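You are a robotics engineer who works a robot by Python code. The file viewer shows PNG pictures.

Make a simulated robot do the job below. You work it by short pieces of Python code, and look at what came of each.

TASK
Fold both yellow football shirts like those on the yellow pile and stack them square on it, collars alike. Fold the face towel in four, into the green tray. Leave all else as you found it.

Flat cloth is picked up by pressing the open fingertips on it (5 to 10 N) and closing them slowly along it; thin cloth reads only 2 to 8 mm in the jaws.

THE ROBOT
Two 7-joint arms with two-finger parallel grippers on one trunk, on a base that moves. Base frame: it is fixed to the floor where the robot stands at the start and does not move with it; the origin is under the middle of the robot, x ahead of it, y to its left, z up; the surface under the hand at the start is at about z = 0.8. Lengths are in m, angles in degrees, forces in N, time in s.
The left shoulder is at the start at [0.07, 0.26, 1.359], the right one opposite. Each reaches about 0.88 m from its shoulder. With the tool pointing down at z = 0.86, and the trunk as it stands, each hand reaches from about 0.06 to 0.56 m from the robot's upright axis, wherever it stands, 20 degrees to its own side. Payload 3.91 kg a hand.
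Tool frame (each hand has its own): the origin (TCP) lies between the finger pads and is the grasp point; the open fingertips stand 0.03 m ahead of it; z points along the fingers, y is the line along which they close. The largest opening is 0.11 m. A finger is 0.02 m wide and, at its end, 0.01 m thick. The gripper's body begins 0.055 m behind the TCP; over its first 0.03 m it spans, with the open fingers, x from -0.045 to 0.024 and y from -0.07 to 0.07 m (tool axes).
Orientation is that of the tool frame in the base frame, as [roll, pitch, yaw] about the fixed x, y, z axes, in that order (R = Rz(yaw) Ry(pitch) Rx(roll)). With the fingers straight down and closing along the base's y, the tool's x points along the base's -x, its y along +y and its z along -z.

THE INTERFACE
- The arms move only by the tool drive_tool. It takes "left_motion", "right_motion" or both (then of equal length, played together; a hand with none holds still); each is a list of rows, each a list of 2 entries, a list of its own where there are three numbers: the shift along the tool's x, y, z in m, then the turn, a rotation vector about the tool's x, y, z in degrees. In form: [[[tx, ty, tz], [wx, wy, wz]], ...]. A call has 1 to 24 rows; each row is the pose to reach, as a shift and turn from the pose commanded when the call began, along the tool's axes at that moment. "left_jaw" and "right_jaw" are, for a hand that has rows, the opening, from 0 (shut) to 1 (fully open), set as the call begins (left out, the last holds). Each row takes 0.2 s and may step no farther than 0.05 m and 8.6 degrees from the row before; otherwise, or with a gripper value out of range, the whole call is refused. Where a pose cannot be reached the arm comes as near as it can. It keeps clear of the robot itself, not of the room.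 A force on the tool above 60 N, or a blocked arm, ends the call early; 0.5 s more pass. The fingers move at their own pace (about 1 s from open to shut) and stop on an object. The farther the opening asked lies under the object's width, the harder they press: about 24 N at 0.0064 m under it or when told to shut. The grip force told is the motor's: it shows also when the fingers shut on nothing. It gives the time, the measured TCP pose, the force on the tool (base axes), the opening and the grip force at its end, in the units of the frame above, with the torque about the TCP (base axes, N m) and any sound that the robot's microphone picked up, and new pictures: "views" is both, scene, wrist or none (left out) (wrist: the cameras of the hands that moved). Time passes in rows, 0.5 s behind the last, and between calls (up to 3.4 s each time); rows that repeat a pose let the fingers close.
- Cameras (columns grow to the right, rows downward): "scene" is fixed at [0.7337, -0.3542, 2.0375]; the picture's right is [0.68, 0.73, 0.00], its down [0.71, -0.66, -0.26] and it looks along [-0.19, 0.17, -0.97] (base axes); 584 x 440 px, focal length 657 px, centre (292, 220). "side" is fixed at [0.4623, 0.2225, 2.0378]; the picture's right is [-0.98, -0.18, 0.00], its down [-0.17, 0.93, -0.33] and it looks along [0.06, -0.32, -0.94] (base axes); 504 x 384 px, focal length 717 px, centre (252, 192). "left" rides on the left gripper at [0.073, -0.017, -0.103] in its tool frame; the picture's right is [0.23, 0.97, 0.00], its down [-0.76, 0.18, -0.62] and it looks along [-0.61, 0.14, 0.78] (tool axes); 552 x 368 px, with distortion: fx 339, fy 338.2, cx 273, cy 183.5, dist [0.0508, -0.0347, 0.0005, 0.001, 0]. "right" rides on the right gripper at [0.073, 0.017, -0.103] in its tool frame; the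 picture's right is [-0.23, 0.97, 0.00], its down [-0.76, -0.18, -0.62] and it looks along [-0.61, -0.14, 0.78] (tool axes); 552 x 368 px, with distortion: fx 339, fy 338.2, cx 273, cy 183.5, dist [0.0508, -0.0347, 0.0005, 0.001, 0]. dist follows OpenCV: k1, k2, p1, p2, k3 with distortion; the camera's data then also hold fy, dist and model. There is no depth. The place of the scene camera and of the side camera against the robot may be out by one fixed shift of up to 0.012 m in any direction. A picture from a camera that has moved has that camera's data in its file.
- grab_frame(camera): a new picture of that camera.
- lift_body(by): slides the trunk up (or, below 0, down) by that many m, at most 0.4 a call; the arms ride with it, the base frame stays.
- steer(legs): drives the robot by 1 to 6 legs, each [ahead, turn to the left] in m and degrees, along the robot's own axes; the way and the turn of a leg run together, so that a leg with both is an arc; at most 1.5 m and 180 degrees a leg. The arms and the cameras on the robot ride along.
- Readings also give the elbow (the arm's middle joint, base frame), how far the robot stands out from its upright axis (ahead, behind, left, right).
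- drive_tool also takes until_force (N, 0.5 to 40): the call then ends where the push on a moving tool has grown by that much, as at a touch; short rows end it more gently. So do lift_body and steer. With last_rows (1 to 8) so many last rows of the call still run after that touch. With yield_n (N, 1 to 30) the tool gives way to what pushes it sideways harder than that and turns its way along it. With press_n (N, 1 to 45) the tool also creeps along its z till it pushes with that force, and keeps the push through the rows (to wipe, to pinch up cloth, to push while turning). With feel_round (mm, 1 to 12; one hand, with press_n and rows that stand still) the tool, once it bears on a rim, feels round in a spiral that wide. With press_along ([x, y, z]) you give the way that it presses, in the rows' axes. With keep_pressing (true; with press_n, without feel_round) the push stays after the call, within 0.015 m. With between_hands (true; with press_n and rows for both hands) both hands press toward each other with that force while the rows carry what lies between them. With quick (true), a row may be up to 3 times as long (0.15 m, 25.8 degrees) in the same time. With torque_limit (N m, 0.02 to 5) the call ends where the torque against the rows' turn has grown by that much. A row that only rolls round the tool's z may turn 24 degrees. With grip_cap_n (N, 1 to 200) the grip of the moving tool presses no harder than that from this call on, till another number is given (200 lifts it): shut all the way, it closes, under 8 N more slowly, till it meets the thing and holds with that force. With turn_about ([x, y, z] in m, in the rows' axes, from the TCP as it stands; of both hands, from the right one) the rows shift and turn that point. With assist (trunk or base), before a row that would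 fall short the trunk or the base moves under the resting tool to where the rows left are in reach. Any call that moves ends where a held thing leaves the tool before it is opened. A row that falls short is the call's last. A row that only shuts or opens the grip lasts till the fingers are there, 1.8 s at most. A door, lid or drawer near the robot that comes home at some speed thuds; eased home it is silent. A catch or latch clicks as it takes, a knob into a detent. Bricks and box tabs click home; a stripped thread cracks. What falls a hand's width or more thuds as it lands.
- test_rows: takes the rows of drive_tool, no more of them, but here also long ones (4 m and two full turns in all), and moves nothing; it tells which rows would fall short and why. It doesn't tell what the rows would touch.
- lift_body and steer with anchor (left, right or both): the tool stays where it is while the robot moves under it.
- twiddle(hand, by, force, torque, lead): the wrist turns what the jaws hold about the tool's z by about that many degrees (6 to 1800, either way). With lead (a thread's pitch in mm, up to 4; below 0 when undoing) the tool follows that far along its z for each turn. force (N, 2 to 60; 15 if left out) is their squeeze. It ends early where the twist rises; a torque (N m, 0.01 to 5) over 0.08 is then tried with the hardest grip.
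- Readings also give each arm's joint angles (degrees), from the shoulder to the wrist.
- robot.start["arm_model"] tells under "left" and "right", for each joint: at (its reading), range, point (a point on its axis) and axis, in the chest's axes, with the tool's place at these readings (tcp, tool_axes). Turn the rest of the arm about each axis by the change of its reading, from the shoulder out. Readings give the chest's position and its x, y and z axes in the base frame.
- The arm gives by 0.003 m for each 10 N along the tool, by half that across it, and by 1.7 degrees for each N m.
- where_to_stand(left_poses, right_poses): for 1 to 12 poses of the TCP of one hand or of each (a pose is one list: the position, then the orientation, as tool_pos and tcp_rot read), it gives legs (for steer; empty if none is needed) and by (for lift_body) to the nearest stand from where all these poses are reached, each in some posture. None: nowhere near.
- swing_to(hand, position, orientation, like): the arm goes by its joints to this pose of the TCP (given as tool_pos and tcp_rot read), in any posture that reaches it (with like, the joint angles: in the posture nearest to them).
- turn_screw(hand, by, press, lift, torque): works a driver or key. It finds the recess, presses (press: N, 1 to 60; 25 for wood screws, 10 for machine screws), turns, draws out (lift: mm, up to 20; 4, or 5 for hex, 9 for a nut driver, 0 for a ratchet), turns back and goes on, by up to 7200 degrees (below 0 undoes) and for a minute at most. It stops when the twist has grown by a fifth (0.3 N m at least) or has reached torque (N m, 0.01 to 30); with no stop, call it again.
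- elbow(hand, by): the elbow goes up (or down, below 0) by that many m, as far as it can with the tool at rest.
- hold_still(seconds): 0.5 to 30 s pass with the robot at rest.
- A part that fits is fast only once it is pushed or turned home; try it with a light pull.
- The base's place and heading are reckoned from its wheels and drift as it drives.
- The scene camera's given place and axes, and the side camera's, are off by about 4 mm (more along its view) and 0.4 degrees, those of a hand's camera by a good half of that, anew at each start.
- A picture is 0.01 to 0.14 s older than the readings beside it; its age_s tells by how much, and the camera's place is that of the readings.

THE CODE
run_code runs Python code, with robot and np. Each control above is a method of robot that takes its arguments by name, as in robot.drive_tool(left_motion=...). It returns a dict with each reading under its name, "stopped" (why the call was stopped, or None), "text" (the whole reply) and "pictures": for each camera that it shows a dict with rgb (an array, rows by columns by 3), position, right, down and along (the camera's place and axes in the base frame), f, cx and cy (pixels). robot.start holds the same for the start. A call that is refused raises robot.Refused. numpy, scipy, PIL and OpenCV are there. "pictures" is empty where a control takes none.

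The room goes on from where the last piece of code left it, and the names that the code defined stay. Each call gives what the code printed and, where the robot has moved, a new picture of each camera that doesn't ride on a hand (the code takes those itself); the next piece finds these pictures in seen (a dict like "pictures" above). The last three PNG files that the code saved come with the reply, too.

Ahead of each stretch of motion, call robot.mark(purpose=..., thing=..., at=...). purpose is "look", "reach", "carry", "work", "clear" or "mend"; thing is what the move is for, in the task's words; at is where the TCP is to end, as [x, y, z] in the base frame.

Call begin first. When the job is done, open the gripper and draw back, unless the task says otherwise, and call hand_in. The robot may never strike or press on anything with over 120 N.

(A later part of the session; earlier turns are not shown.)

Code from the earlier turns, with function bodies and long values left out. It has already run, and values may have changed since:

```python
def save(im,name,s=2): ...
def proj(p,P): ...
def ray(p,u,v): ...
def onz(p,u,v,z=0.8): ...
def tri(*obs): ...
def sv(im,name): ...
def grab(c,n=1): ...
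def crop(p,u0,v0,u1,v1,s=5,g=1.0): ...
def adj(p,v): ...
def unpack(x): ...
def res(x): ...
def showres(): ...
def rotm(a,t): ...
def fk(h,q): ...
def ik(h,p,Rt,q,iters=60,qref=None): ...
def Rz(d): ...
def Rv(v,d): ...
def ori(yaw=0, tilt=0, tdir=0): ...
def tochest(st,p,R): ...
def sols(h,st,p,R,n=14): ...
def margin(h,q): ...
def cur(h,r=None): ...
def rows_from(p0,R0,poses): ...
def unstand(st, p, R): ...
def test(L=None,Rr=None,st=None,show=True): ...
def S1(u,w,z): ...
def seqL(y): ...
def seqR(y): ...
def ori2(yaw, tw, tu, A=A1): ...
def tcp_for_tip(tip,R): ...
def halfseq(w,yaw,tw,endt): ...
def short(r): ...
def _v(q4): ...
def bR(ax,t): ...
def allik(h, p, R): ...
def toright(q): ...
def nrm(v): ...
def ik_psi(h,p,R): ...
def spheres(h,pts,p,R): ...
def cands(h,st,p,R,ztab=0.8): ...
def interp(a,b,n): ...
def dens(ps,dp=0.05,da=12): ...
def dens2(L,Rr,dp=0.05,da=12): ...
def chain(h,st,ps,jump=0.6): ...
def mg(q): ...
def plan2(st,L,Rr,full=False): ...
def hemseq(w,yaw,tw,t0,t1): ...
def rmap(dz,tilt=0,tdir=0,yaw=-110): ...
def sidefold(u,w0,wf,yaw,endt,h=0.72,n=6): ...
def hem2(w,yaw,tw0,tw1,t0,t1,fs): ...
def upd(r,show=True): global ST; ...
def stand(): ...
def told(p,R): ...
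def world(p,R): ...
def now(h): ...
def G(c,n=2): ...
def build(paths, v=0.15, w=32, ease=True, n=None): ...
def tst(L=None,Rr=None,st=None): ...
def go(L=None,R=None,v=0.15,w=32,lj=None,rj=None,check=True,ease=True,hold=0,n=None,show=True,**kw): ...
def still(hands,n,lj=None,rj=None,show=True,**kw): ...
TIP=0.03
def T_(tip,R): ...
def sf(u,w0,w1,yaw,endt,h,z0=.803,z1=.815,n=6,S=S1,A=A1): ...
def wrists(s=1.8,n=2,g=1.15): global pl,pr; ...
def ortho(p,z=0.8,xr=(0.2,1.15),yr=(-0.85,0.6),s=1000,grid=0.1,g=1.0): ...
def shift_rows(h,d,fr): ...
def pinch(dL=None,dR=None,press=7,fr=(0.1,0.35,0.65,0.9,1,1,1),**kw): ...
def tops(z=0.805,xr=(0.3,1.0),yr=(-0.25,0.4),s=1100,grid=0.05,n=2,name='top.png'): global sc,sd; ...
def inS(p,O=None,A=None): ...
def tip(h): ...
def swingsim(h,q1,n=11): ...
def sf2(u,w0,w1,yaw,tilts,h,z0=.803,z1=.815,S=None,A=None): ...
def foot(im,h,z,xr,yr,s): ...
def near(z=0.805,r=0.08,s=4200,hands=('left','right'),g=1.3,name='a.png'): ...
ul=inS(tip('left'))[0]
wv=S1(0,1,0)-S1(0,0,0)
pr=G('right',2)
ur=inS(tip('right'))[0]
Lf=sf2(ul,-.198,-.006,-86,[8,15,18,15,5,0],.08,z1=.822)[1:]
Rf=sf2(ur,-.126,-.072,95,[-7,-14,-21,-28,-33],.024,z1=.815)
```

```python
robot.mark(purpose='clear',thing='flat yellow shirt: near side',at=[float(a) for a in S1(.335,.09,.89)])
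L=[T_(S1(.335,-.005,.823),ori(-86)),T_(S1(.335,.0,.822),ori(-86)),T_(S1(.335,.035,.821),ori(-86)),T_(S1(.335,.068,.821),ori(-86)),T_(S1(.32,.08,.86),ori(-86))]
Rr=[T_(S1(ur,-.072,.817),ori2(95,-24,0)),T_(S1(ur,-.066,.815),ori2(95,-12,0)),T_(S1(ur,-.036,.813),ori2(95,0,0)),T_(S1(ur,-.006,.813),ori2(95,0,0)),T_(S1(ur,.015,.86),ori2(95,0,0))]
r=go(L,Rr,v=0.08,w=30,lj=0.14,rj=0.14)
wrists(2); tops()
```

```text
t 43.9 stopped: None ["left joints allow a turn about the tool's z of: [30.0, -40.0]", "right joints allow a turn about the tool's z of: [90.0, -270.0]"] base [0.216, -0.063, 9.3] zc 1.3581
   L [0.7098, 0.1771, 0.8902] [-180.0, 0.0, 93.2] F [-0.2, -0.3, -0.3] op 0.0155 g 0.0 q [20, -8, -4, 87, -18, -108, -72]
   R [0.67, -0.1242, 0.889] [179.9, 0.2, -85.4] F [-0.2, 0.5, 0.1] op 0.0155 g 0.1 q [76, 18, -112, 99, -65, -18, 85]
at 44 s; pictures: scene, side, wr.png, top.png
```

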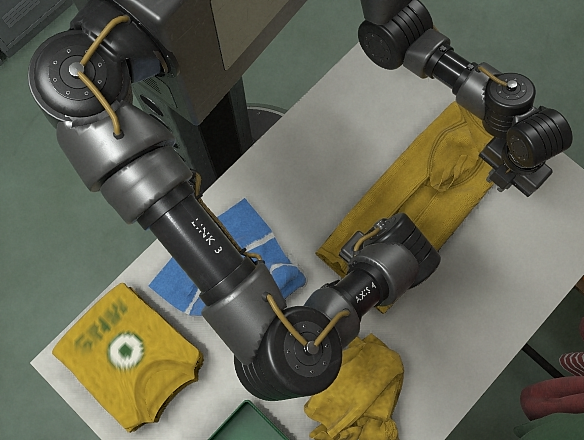

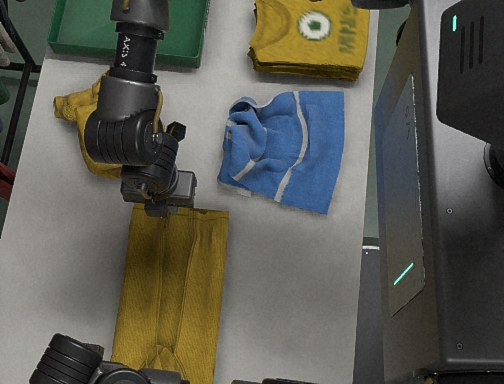

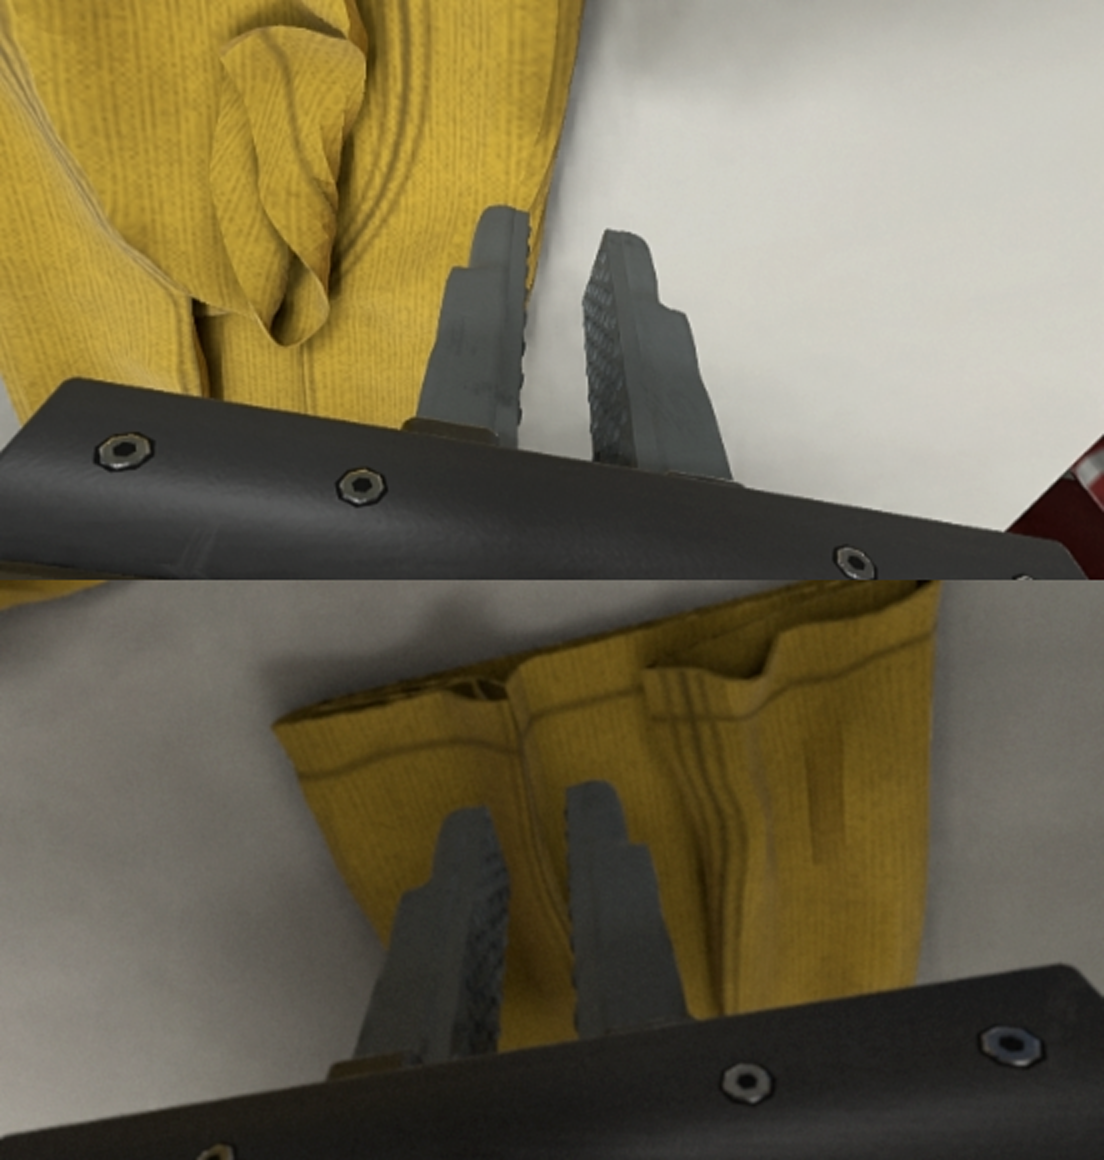

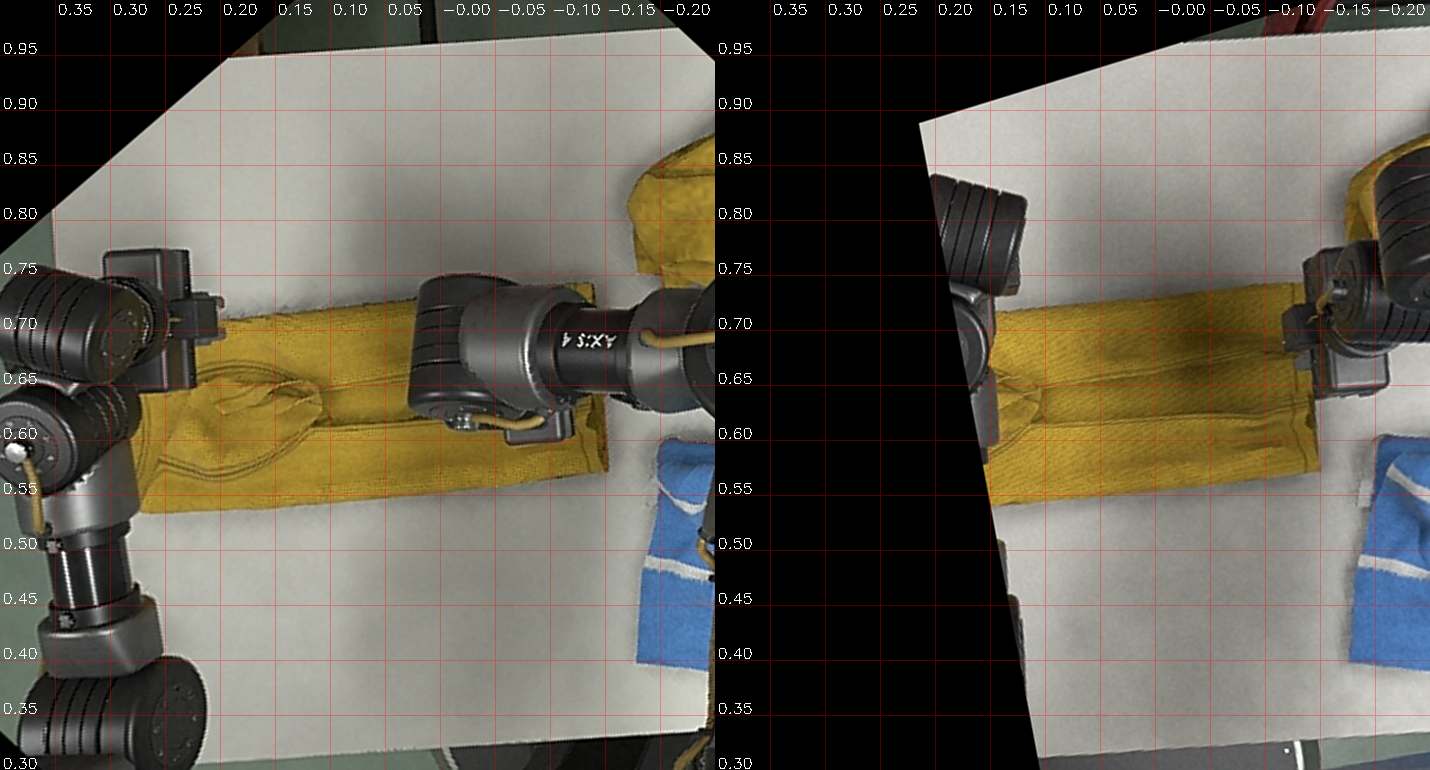

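```python
O1=np.array([0.657,-0.146]); A1=5.5
def hf(w,yaw,tw,u0,u1,h,z1,fs,tu1=-10,S=None,A=None,z0=.806):
    S=S or S1; A=A1 if A is None else A; out=[]
    for f in fs:
        out.append(T_(S(u0+(u1-u0)*(1-np.cos(np.pi*f))/2,w,z0+(z1-z0)*f+h*np.sin(np.pi*f)),ori2(yaw,tw,tu1*f,A)))
    return out
st=stand()
for twl,twr in [(15,0),(20,0),(25,5)]:
  for yl in [5.5,-174.5]:
    Lp=[T_(S1(.22,.02,.87),ori2(-86+(yl+86)*.35,twl,0)),T_(S1(.09,-.05,.86),ori2(-86+(yl+86)*.8,twl,0)),T_(S1(.035,-.06,.825),ori2(yl,twl,0))]
    Rp=[T_(S1(.0,.05,.87),ori2(130,0,0)),T_(S1(.02,.058,.86),ori2(165,twr,0)),T_(S1(.035,.058,.825),ori2(185.5,twr,0))]
    L=Lp+hf(-.06,yl,twl,.045,.371,.115,.835,[0,.17,.33,.5]); Rr=Rp+hf(.058,185.5,twr,.045,.371,.115,.835,[0,.17,.33,.5])
    print(twl,twr,yl,tst(L,Rr))
    for hd in [32,38,44]:
        s2=(st[0],st[1],hd,st[3])
        print('    ',hd,plan2(s2,hf(-.06,yl,twl,.045,.371,.115,.835,[.5,.67,.83,1]),hf(.058,185.5,twr,.045,.371,.115,.835,[.5,.67,.83,1])+[]),
          plan2(s2,[T_(S1(u,-.06,.83),ori2(yl,twl,0)) for u in (.37,.43)],[T_(S1(u,.058,.83),ori2(185.5,twr,0)) for u in (.37,.43)]))
```

```text
15 0 5.5 left : row 3, 4 (row 3: the arm would meet the robot's body; short by 0.017 m and 5.0 degrees; AP; )
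     32 ('L', ('break', 1), 7) ('ok', np.float64(0.053), 2, 27, 4)
     38 ('ok', np.float64(0.054), 1, 4, 10) ('ok', np.float64(0.053), 2, 28, 12)
     44 ('ok', np.float64(0.054), 1, 5, 20) ('ok', np.float64(0.053), 2, 24, 21)
15 0 -174.5 left : row 3, 4 (row 3: the arm would meet the robot's body; short by 0.022 m and 6.0 degrees; AP; )
     32 ('R', ('break', 6), 7) ('ok', np.float64(0.014), 2, 30, 4)
     38 ('ok', np.float64(0.014), 1, 9, 10) ('ok', np.float64(0.014), 2, 28, 12)
     44 ('ok', np.float64(0.014), 1, 6, 20) ('ok', np.float64(0.014), 2, 24, 21)
20 0 5.5 every row is in reach
     32 ('L', ('break', 3), 7) ('ok', np.float64(0.062), 2, 31, 4)
     38 ('ok', np.float64(0.063), 1, 2, 10) ('ok', np.float64(0.062), 2, 31, 12)
     44 ('ok', np.float64(0.063), 1, 8, 20) ('ok', np.float64(0.062), 2, 28, 21)
20 0 -174.5 every row is in reach
     32 ('R', ('break', 6), 7) ('ok', np.float64(0.027), 2, 31, 4)
     38 ('ok', np.float64(0.027), 1, 13, 10) ('ok', np.float64(0.027), 2, 31, 12)
     44 ('ok', np.float64(0.027), 1, 10, 20) ('ok', np.float64(0.027), 2, 28, 21)
25 5 5.5 every row is in reach
     32 ('R', ('break', 6), 7) ('ok', np.float64(0.062), 1, 36, 5)
     38 ('ok', np.float64(0.062), 1, 8, 11) ('ok', np.float64(0.062), 2, 35, 13)
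     44 ('ok', np.float64(0.062), 5, 13, 19) ('ok', np.float64(0.062), 2, 32, 20)
25 5 -174.5 every row is in reach
     32 ('R', ('break', 6), 7) ('ok', np.float64(0.027), 1, 36, 5)
     38 ('ok', np.float64(0.027), 1, 17, 11) ('ok', np.float64(0.027), 2, 36, 13)
     44 ('ok', np.float64(0.027), 5, 13, 19) ('ok', np.float64(0.027), 2, 32, 20)
at 44 s; pictures: scene, side
```

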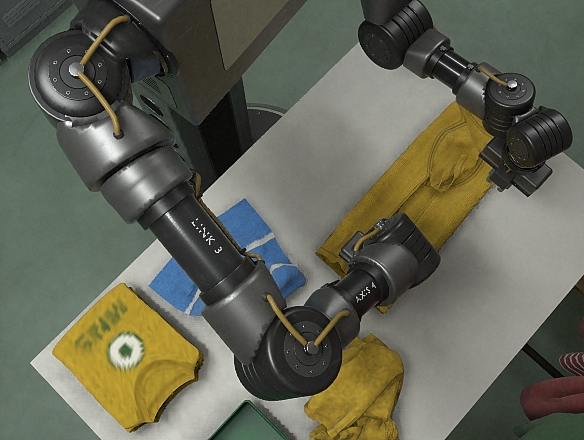

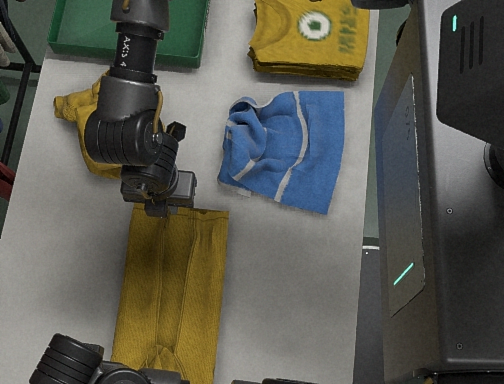

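```python
twl=22; yl=5.5
Lp=[T_(S1(.22,.02,.875),ori2(-54,twl,0)),T_(S1(.09,-.05,.86),ori2(-13,twl,0)),T_(S1(.036,-.058,.83),ori2(yl,twl,0))]
Rp=[T_(S1(.01,.05,.865),ori2(130,0,0)),T_(S1(.025,.058,.855),ori2(165,0,0)),T_(S1(.036,.058,.83),ori2(185.5,0,0))]
robot.mark(purpose='reach',thing='flat yellow shirt: hem',at=[float(a) for a in Lp[-1][0]])
r=go(Lp,Rp,v=0.18,w=38,lj=0.38,rj=0.38)
wrists(2); near(z=0.81); tops()
```

```text
t 47.5 stopped: None ["left joints allow a turn about the tool's z of: [110.0, -50.0]", "right joints allow a turn about the tool's z of: [200.0, -170.0]"] base [0.216, -0.063, 9.3] zc 1.3578
   L [0.5815, -0.1177, 0.8578] [-179.4, 21.9, -174.8] F [-0.4, -0.2, -0.2] op 0.0416 g 0.1 q [23, -5, -82, 90, 15, -93, 63]
   R [0.7084, -0.1074, 0.8599] [179.8, 0.3, 5.2] F [-0.2, 0.6, 0.2] op 0.0416 g 0.0 q [79, 11, -125, 87, -53, -8, -9]
at 48 s; pictures: scene, side, wr.png, a.png, top.png
```

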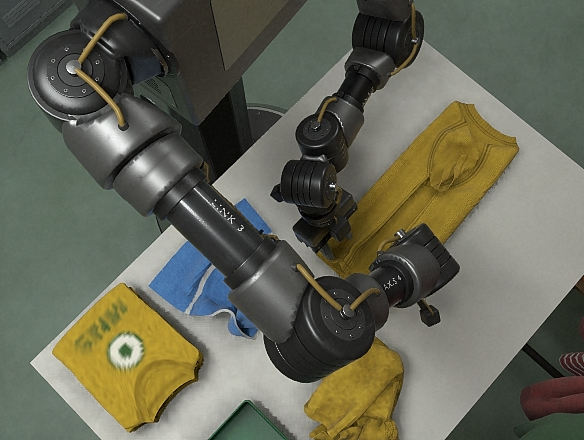

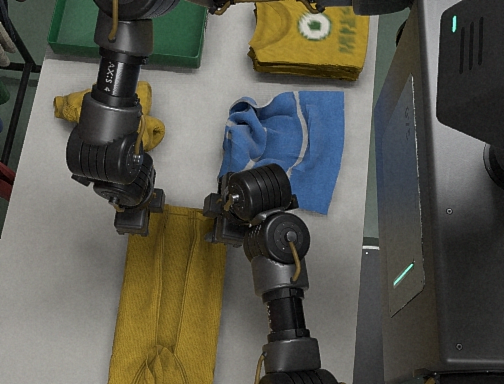

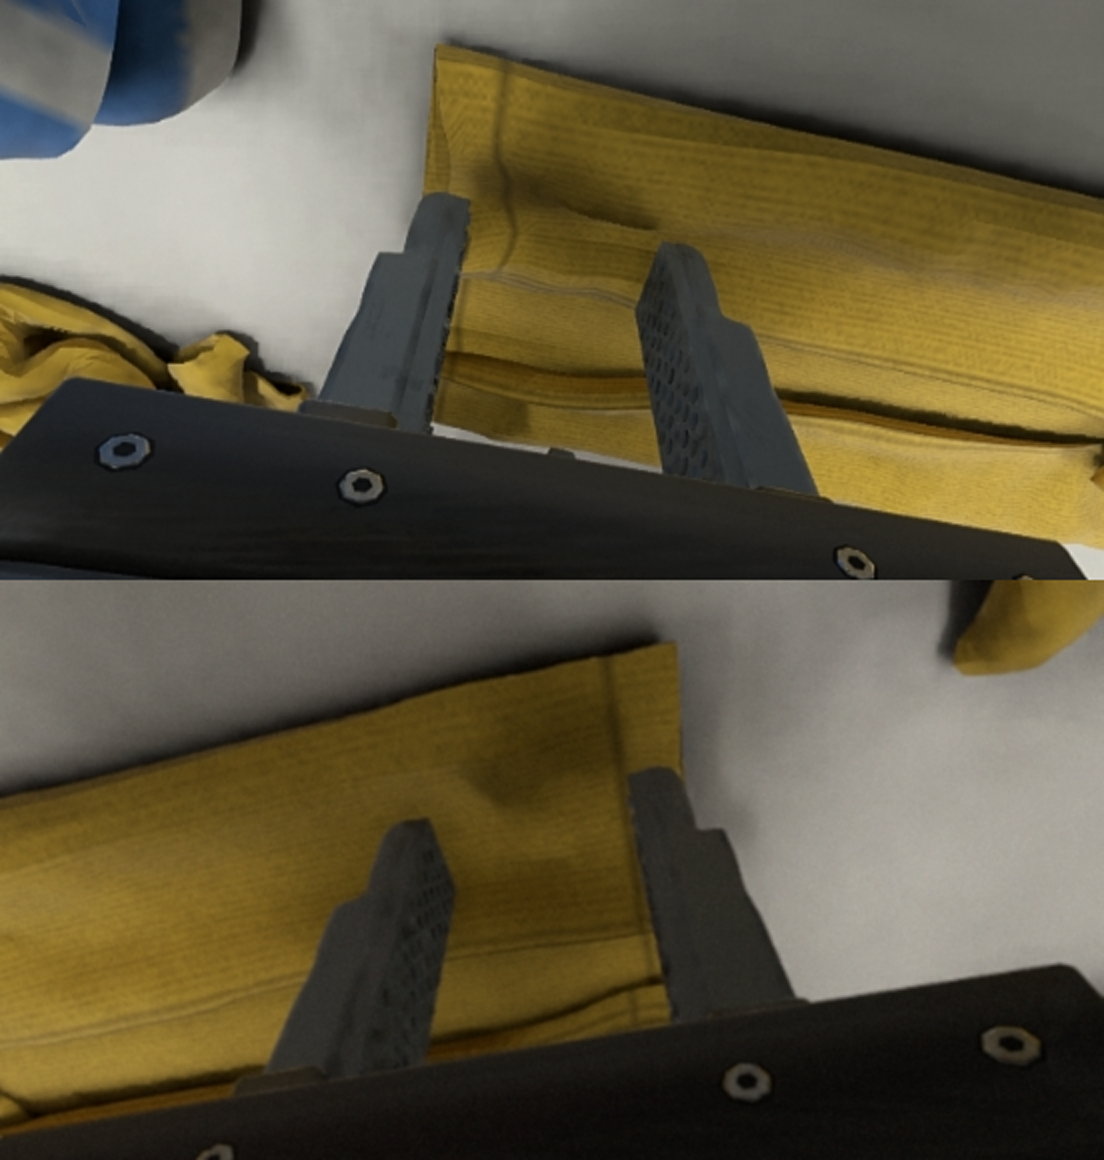

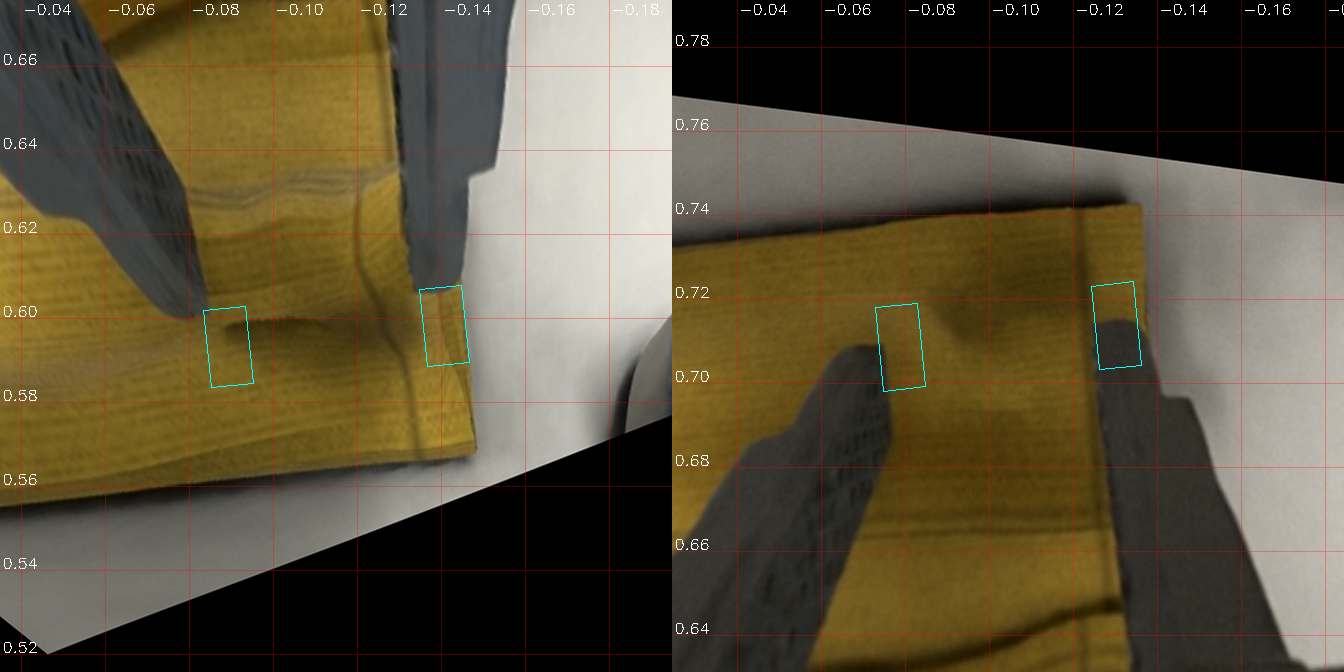

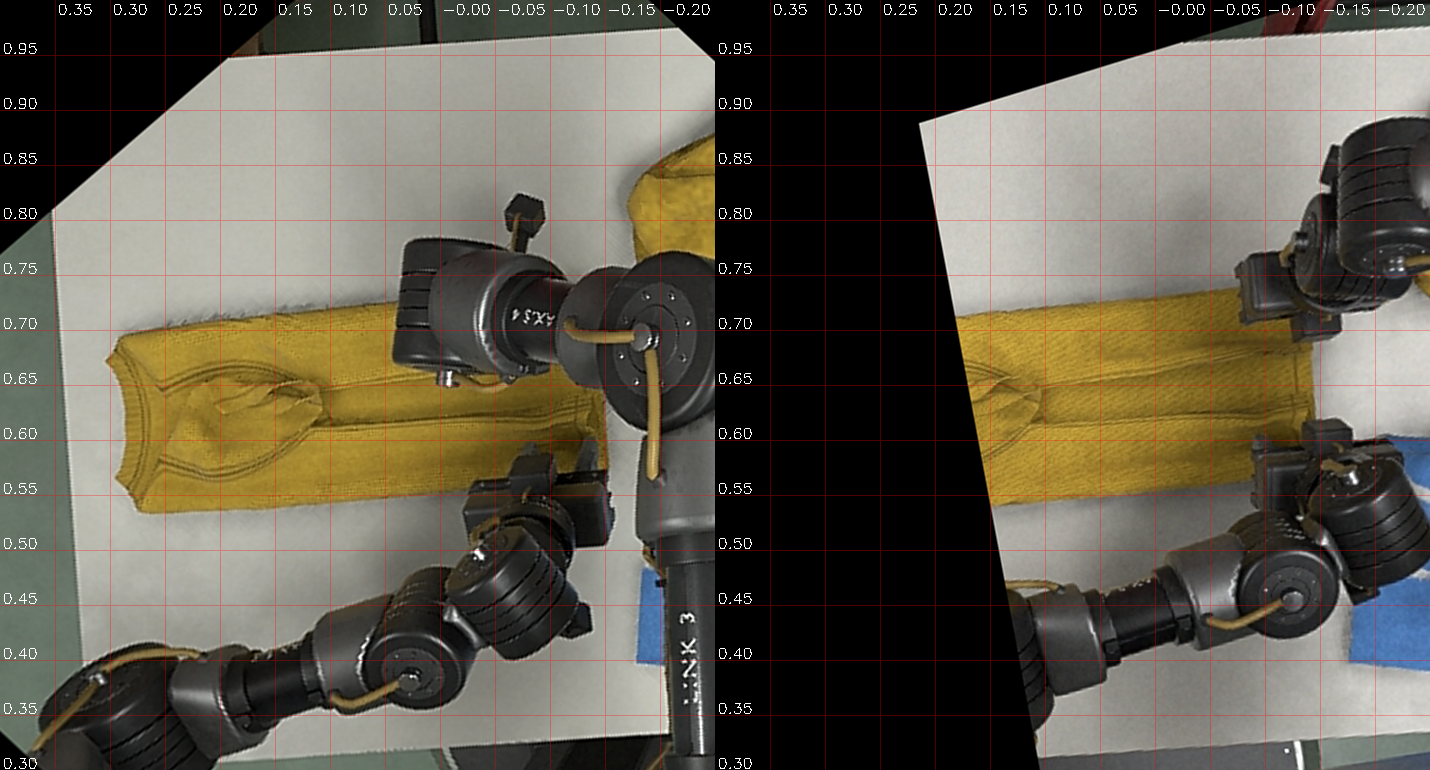

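```python
wv=S1(0,1,0)-S1(0,0,0); uv_=S1(1,0,0)-S1(0,0,0)
r=go([T_(S1(.040,-.057,.815),ori2(yl,twl,0))],[T_(S1(.037,.058,.812),ori2(185.5,0,0))],n=2,hold=4,press_n=8)
robot.mark(purpose='work',thing='flat yellow shirt: pinch the hem',at=[float(a) for a in S1(.055,0,.833)])
r=pinch(0.016*uv_,0.016*uv_,fr=(0.7,1,1,1,1,1),press=8)
wrists(2); tops()
```

```text
t 49.0 stopped: None ["left joints allow a turn about the tool's z of: [320.0, -30.0]", "right joints allow a turn about the tool's z of: [200.0, -170.0]"] base [0.216, -0.063, 9.3] zc 1.3579
   L [0.5856, -0.1149, 0.8349] [-179.3, 21.9, -174.8] F [-2.4, 0.2, 7.3] op 0.0416 g 0.4 q [22, -5, -81, 86, 15, -88, 63]
   R [0.7079, -0.1063, 0.8342] [180.0, -0.2, 4.7] F [0.0, -0.5, 7.5] op 0.0416 g 0.5 q [76, 10, -125, 83, -51, -9, -11]
t 50.4 stopped: None ["left joints allow a turn about the tool's z of: [360.0, -70.0]", "right joints allow a turn about the tool's z of: [200.0, -170.0]"] base [0.216, -0.063, 9.3] zc 1.3578
   L [0.5849, -0.0992, 0.8349] [-179.0, 22.0, -174.7] F [-1.4, 0.6, 9.3] op 0.0073 g 8.2 q [21, -3, -81, 88, 15, -88, 62]
   R [0.7061, -0.0889, 0.8346] [-179.9, -0.4, 4.6] F [-0.3, 1.9, 7.1] op 0.0073 g 18.0 q [76, 8, -125, 81, -52, -9, -10]
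at 51 s; pictures: scene, side, wr.png, top.png
```

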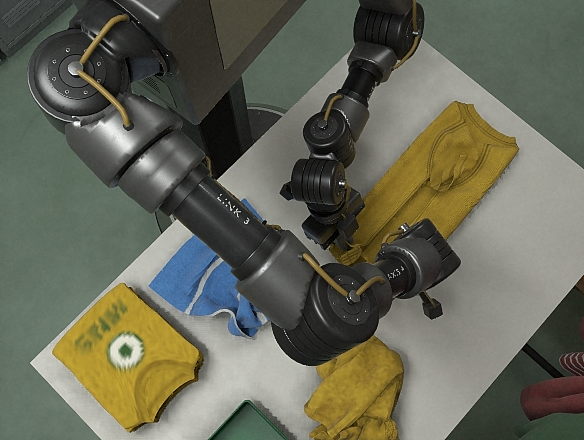

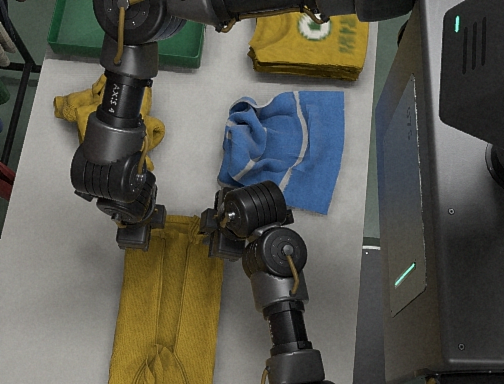

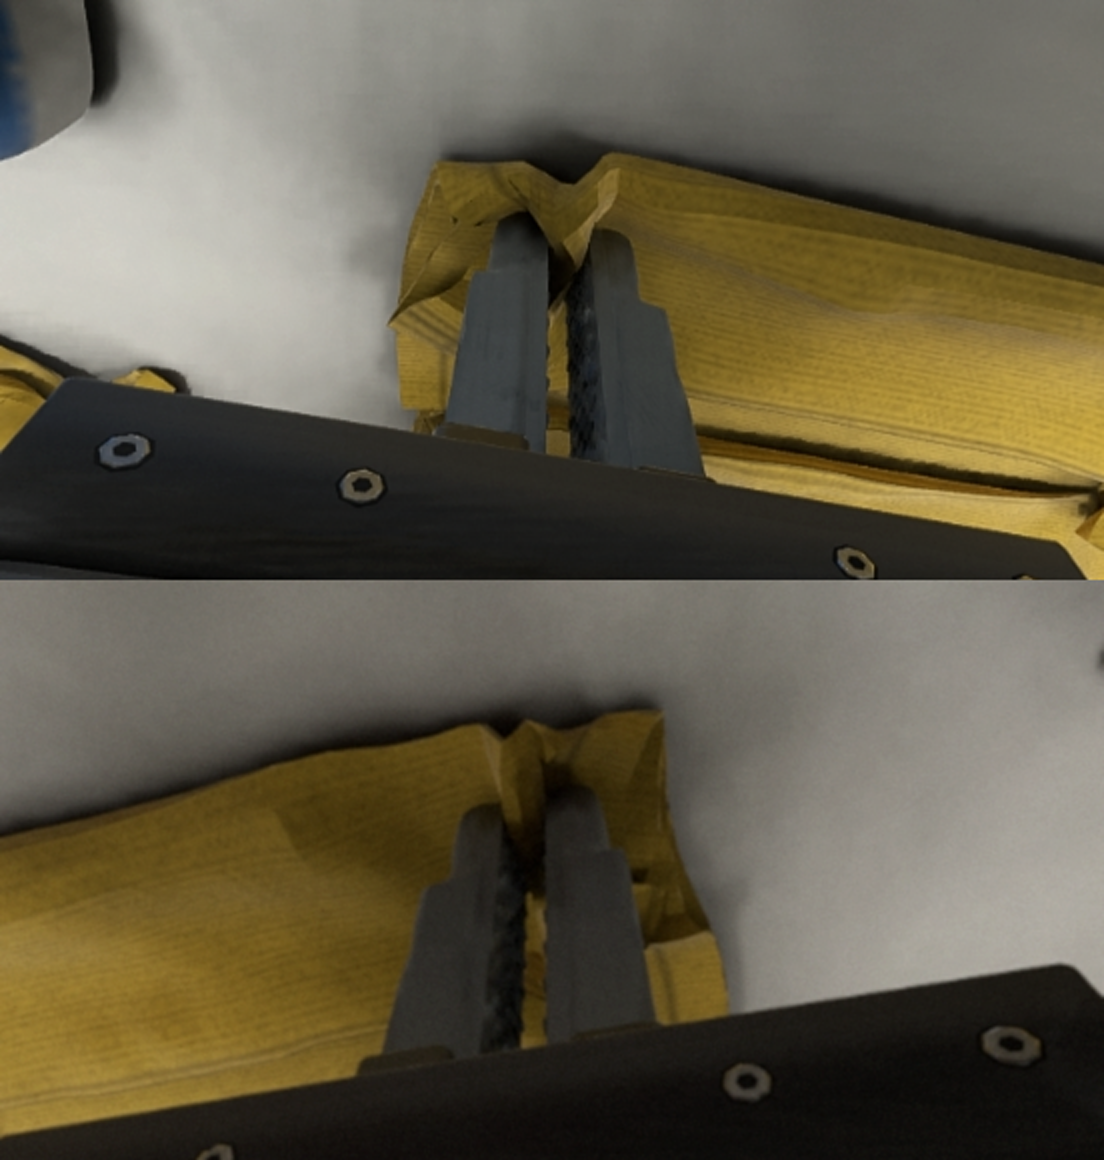

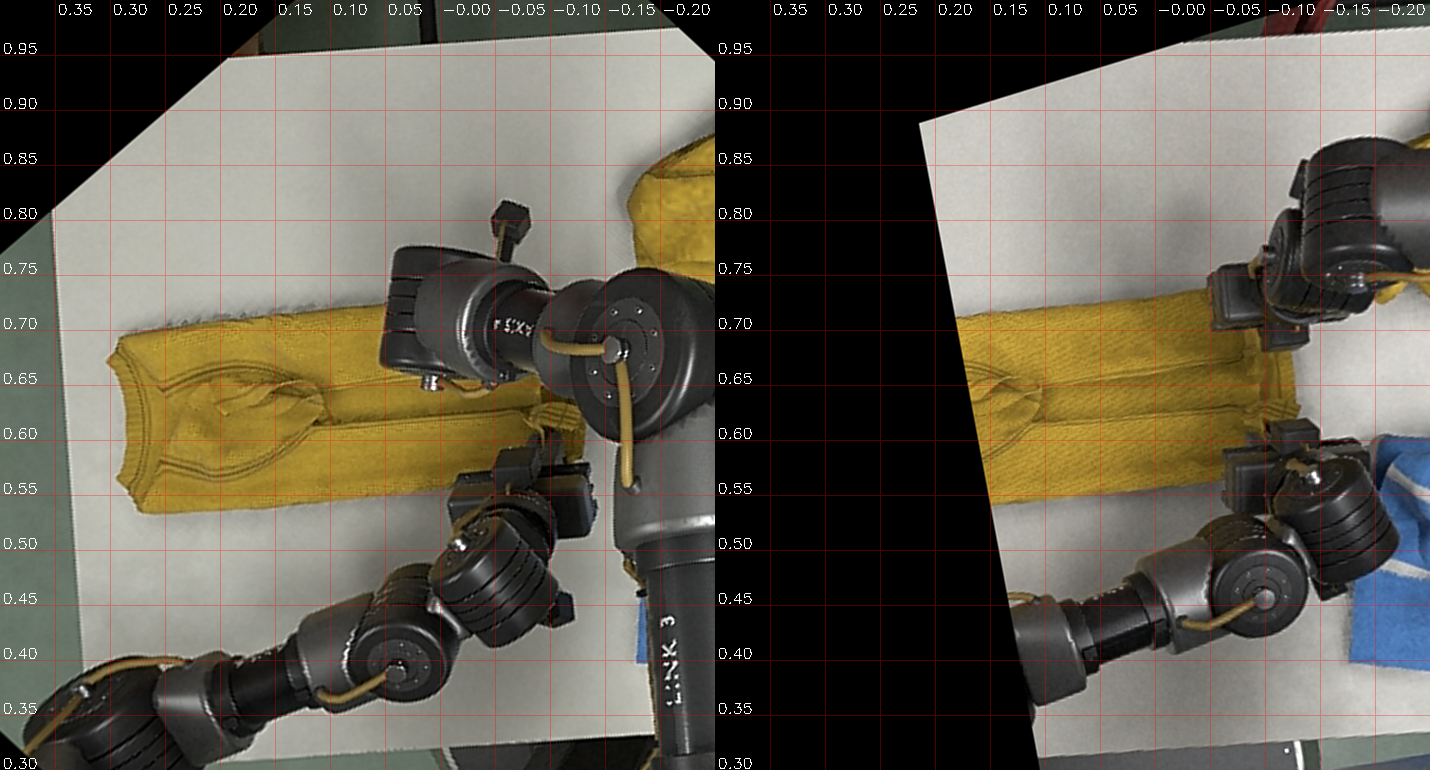

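```python
print(inS(tip('left')),inS(tip('right')))
wl=inS(tip('left'))[1]; wr=inS(tip('right'))[1]
L=hf(wl,yl,twl,.056,.365,.115,.833,[.17,.33,.5]); Rr=hf(wr,185.5,0,.056,.365,.115,.833,[.17,.33,.5])
robot.mark(purpose='work',thing='flat yellow shirt: fold the hem up to the shoulders',at=[float(a) for a in S1(.365,0,.863)])
r=go(L,Rr,v=0.12)
wrists(2); tops()
```

```text
[ 0.0547 -0.0529] [0.0549 0.0577]
t 53.5 stopped: None ["left joints allow a turn about the tool's z of: [30.0, -130.0]", "right joints allow a turn about the tool's z of: [180.0, -190.0]"] base [0.216, -0.063, 9.3] zc 1.3595
   L [0.5721, 0.0583, 0.96] [-175.1, 22.0, -173.3] F [0.0, -0.2, -0.1] op 0.0073 g 8.1 q [17, 16, -64, 127, 19, -106, 44]
   R [0.6928, 0.0672, 0.9615] [175.1, 0.5, 5.3] F [-0.1, 0.2, 0.1] op 0.0073 g 17.4 q [87, -16, -117, 68, -69, 7, -1]
at 54 s; pictures: scene, side, wr.png, top.png
```

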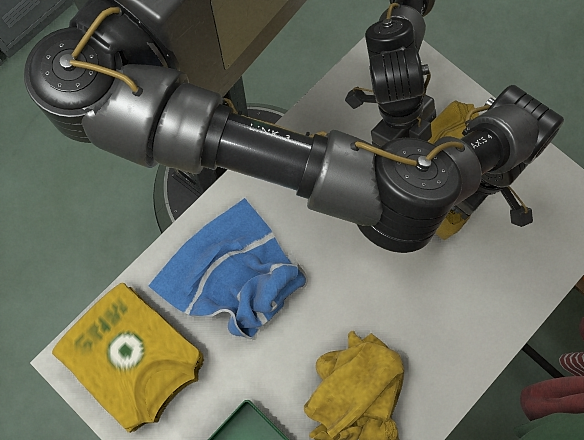

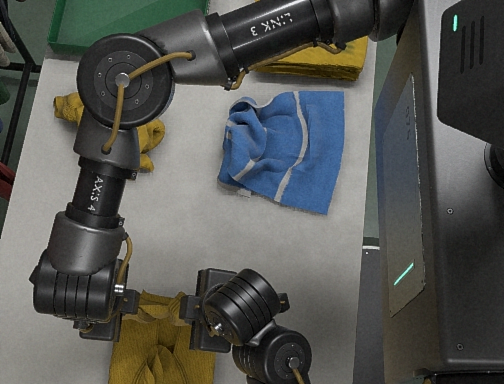

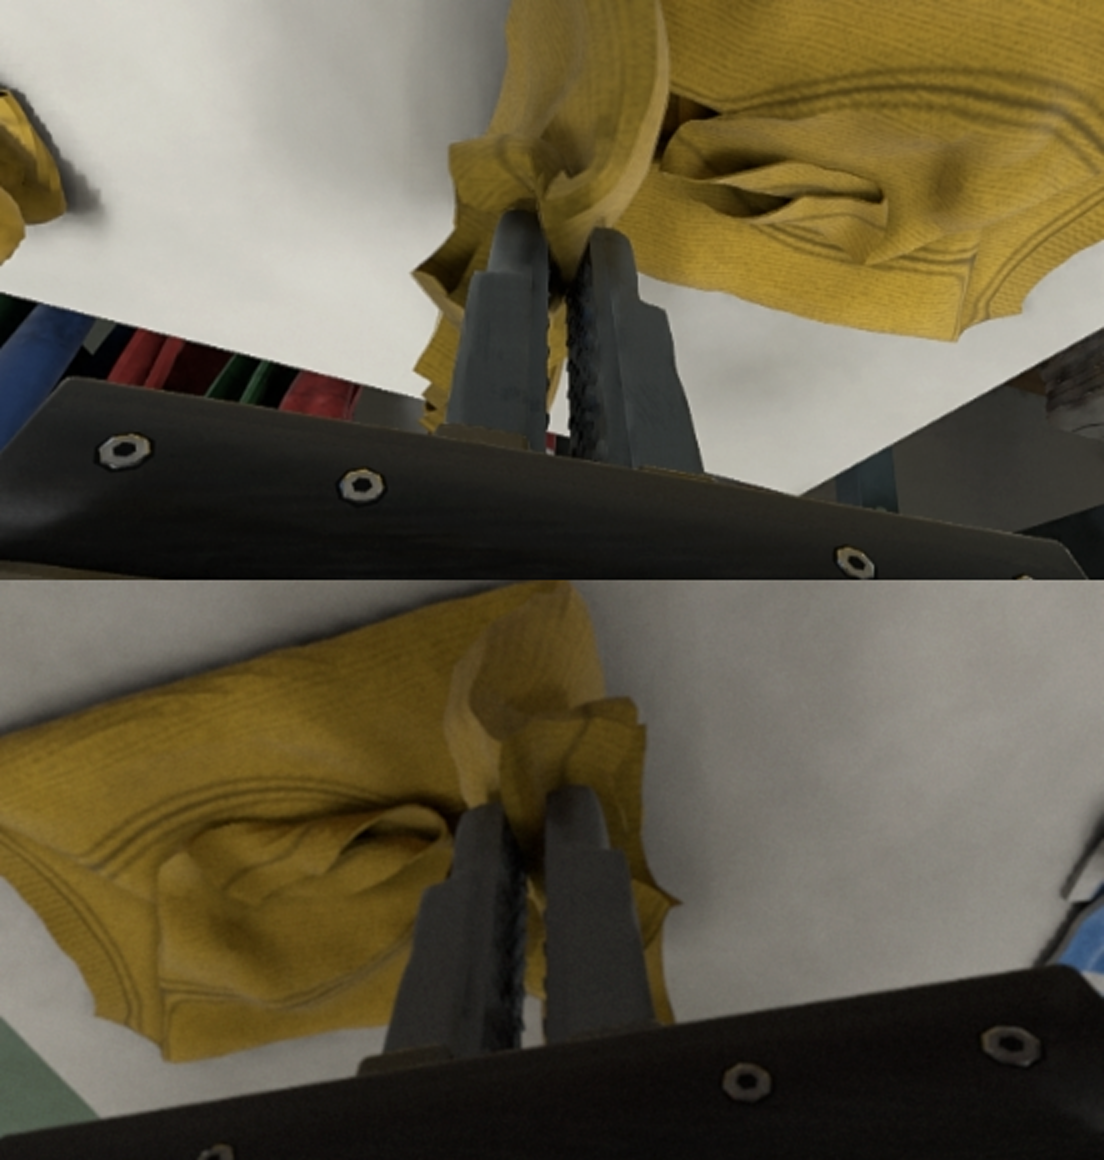

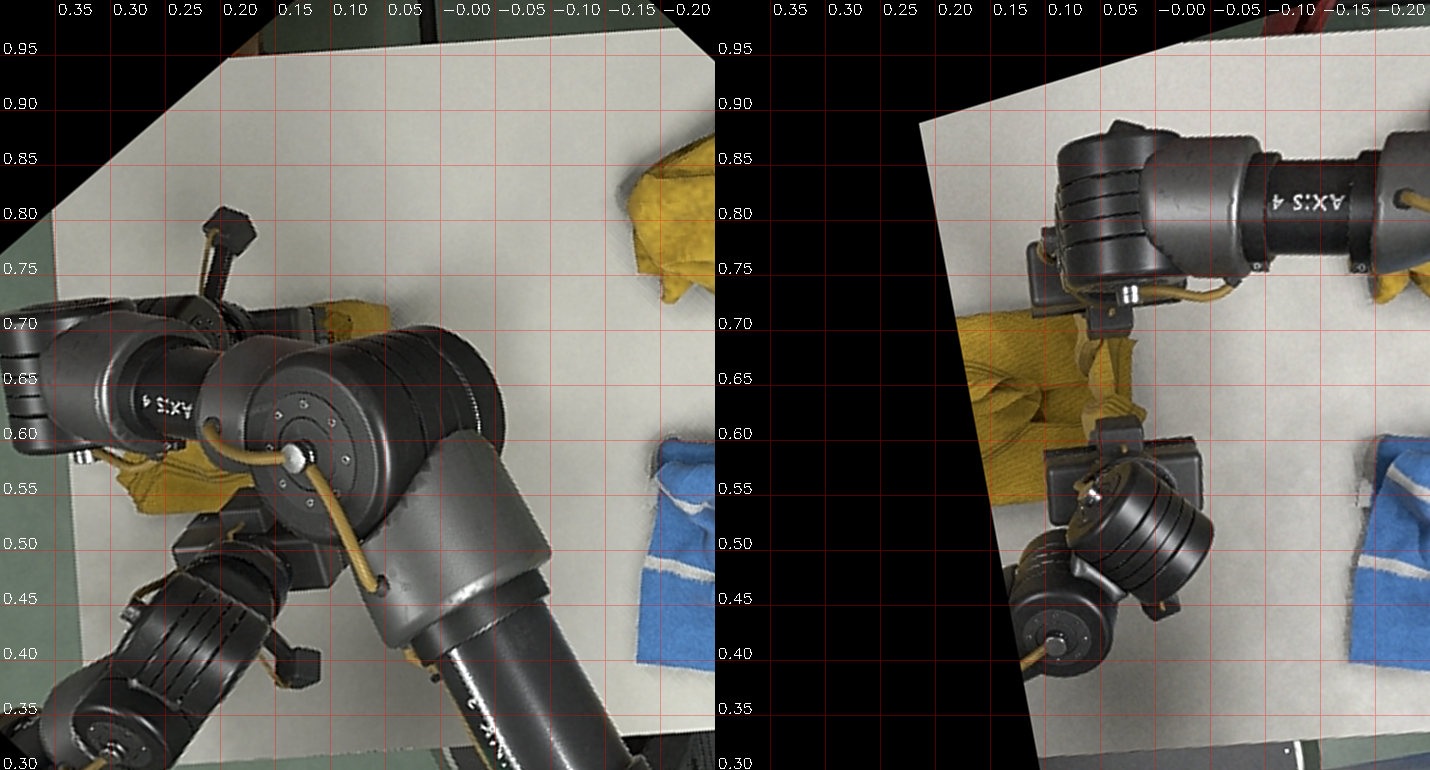

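```python
def tst_multi(seq):
    # seq: list of (stand, left pose or None, right pose or None), world poses
    kw={}
    for k,h in ((1,'left'),(2,'right')):
        if seq[0][k] is None: continue
        ps=[]
        for s in seq:
            pc,Rc=tochest(s[0],*told(*s[k])); c=stand(); Rb=Rz(c[2]); ps.append((Rb@pc+[c[0],c[1],c[3]],Rb@Rc))
        kw[h+'_motion']=rows_from(*cur(h),ps)
    return short(robot.test_rows(**kw))
st=stand()
for hd in [36,40,44]:
  for twe in [22,28]:
    seq=[((st[0],st[1],a,st[3]),now('left'),now('right')) for a in np.linspace(st[2],hd,5)[1:]]
    s2=(st[0],st[1],hd,st[3])
    L=hf(wl,yl,twe,.056,.365,.115,.833,[.67,.83,1])+[T_(S1(.40,wl,.828),ori2(yl,twe,0)),T_(S1(.44,wl,.826),ori2(yl,twe,0)),T_(S1(.44,wl,.87),ori2(yl,twe,0))]
    Rr=hf(wr,185.5,0,.056,.365,.115,.833,[.67,.83,1])+[T_(S1(.40,wr,.828),ori2(185.5,0,0)),T_(S1(.44,wr,.826),ori2(185.5,0,0)),T_(S1(.44,wr,.87),ori2(185.5,0,0))]
    print(hd,twe,tst_multi(seq+[(s2,a,b) for a,b in zip(L,Rr)]))
```

```text
36 22 left : row 7, 8, 9 (row 7: the arm would meet the robot's body; short by 0.049 m and 2.0 degrees; AP; )
36 28 left : row 6, 7, 8, 9 (row 6: the arm would meet the robot's body; short by 0.019 m and 0.0 degrees; AP; )
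40 22 left : row 4, 6, 7, 8, 9 (row 4: the arm would meet the robot's body; short by 0.023 m and 4.0 degrees; the last pose is in reach with the trunk moved by -0.45 m; )
40 28 left : row 4, 6, 7, 8, 10 (row 4: the arm would meet the robot's body; short by 0.023 m and 4.0 degrees; the last pose is in reach with the trunk moved by -0.05 m; )
44 22 left : row 4, 5, 6, 7, 8, 9, 10 (row 4: the arm would meet the robot's body; short by 0.028 m and 4.0 degrees; the last pose is in reach with the trunk moved by -0.45 m; )
44 28 left : row 4, 5, 6, 7, 8, 9, 10 (row 4: the arm would meet the robot's body; short by 0.028 m and 4.0 degrees; the last pose is in reach with the trunk moved by -0.45 m; )
at 54 s; pictures: scene, side
```

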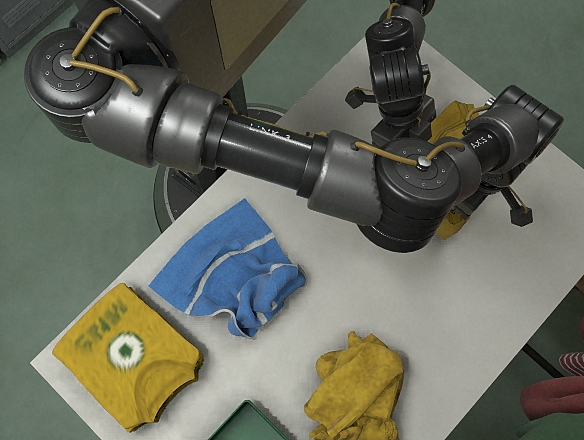

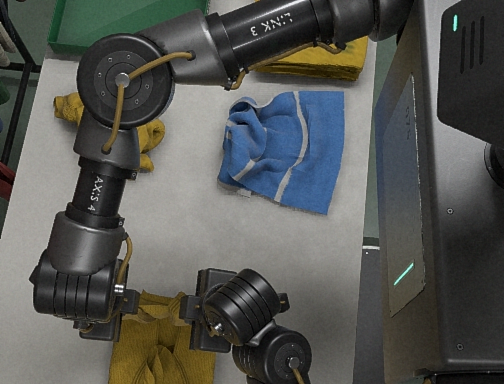

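```python
st=stand(); res_=[]
for hd in [36,40]:
  for twe in [32,40]:
    for tu in [0,10]:
      for dy in [0,-15,15]:
        s2=(st[0],st[1],hd,st[3])
        l0=T_(S1(.215,wl,.934),ori2(yl+dy,twe,tu))
        seq=[(st,l0,now('right'))]+[((st[0],st[1],a,st[3]),l0,now('right')) for a in np.linspace(st[2],hd,5)[1:]]
        Rl=ori2(yl+dy,twe,tu)
        L=[T_(p+TIP*R[:,2],Rl) for p,R in hf(wl,yl,twe,.056,.365,.115,.833,[.67,.83,1])]+[T_(S1(.40,wl,.828),Rl),T_(S1(.44,wl,.826),Rl),T_(S1(.44,wl,.87),Rl)]
        Rr=hf(wr,185.5,0,.056,.365,.115,.833,[.67,.83,1],tu1=0)+[T_(S1(.40,wr,.828),ori2(185.5,0,0)),T_(S1(.44,wr,.826),ori2(185.5,0,0)),T_(S1(.44,wr,.87),ori2(185.5,0,0))]
        print(hd,twe,tu,dy,tst_multi(seq+[(s2,a,b) for a,b in zip(L,Rr)]))
```

```text
36 32 0 0 every row is in reach
36 32 0 -15 every row is in reach
36 32 0 15 every row is in reach
36 32 10 0 every row is in reach
36 32 10 -15 every row is in reach
36 32 10 15 every row is in reach
36 40 0 0 every row is in reach
36 40 0 -15 every row is in reach
36 40 0 15 every row is in reach
36 40 10 0 every row is in reach
36 40 10 -15 every row is in reach
36 40 10 15 every row is in reach
40 32 0 0 every row is in reach
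40 32 0 -15 every row is in reach
40 32 0 15 every row is in reach
40 32 10 0 every row is in reach
40 32 10 -15 every row is in reach
40 32 10 15 every row is in reach
40 40 0 0 every row is in reach
40 40 0 -15 every row is in reach
40 40 0 15 every row is in reach
40 40 10 0 every row is in reach
40 40 10 -15 every row is in reach
40 40 10 15 every row is in reach
at 54 s; pictures: scene, side
```

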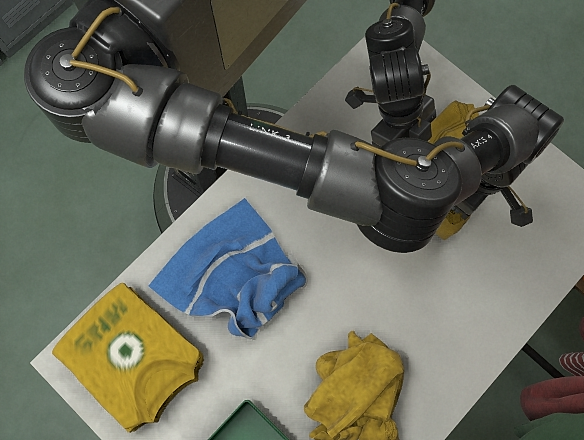

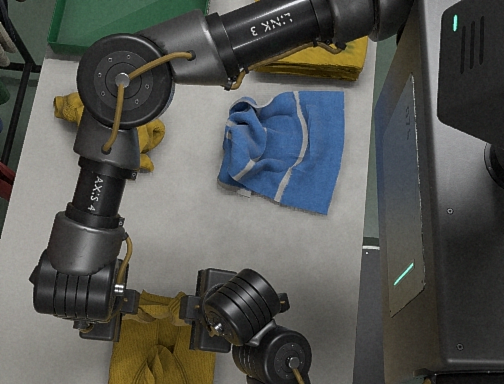

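```python
r=upd(robot.steer(legs=[[0,26.5]],anchor='both'))
def rest(twe,tu):
    Rl=ori2(yl,twe,tu)
    L=[T_(p+TIP*R[:,2],Rl) for p,R in hf(wl,yl,twe,.056,.365,.115,.833,[.67,.83,1])]
    Rr=hf(wr,185.5,0,.056,.365,.115,.833,[.67,.83,1],tu1=0)
    return L,Rr,[T_(S1(.40,wl,.828),Rl),T_(S1(.44,wl,.826),Rl),T_(S1(.44,wl,.87),Rl)],[T_(S1(.40,wr,.828),ori2(185.5,0,0)),T_(S1(.44,wr,.826),ori2(185.5,0,0)),T_(S1(.44,wr,.87),ori2(185.5,0,0))]
for twe,tu in [(32,0),(38,0),(32,10)]:
    L,Rr,L2,R2=rest(twe,tu); print(twe,tu,tst(L+L2,Rr+R2))
wrists(2)
```

```text
t 58.7 stopped: None [] base [0.2178, -0.0624, 35.7] zc 1.3556
   L [0.5718, 0.0573, 0.9597] [-175.0, 21.9, -173.1] F [-0.2, 0.0, -0.3] op 0.0073 g 8.2 q [16, -6, -64, 109, 15, -101, 22]
   R [0.6929, 0.0662, 0.9609] [175.1, 0.4, 5.3] F [-0.4, 0.3, -0.1] op 0.0073 g 17.4 q [88, 20, -115, 103, -70, -6, 23]
32 0 left : row 6 (row 6: the arm would meet the robot's body; short by 0.011 m and 0.0 degrees; AP; )
38 0 every row is in reach
32 10 every row is in reach
at 59 s; pictures: scene, side, wr.png
```

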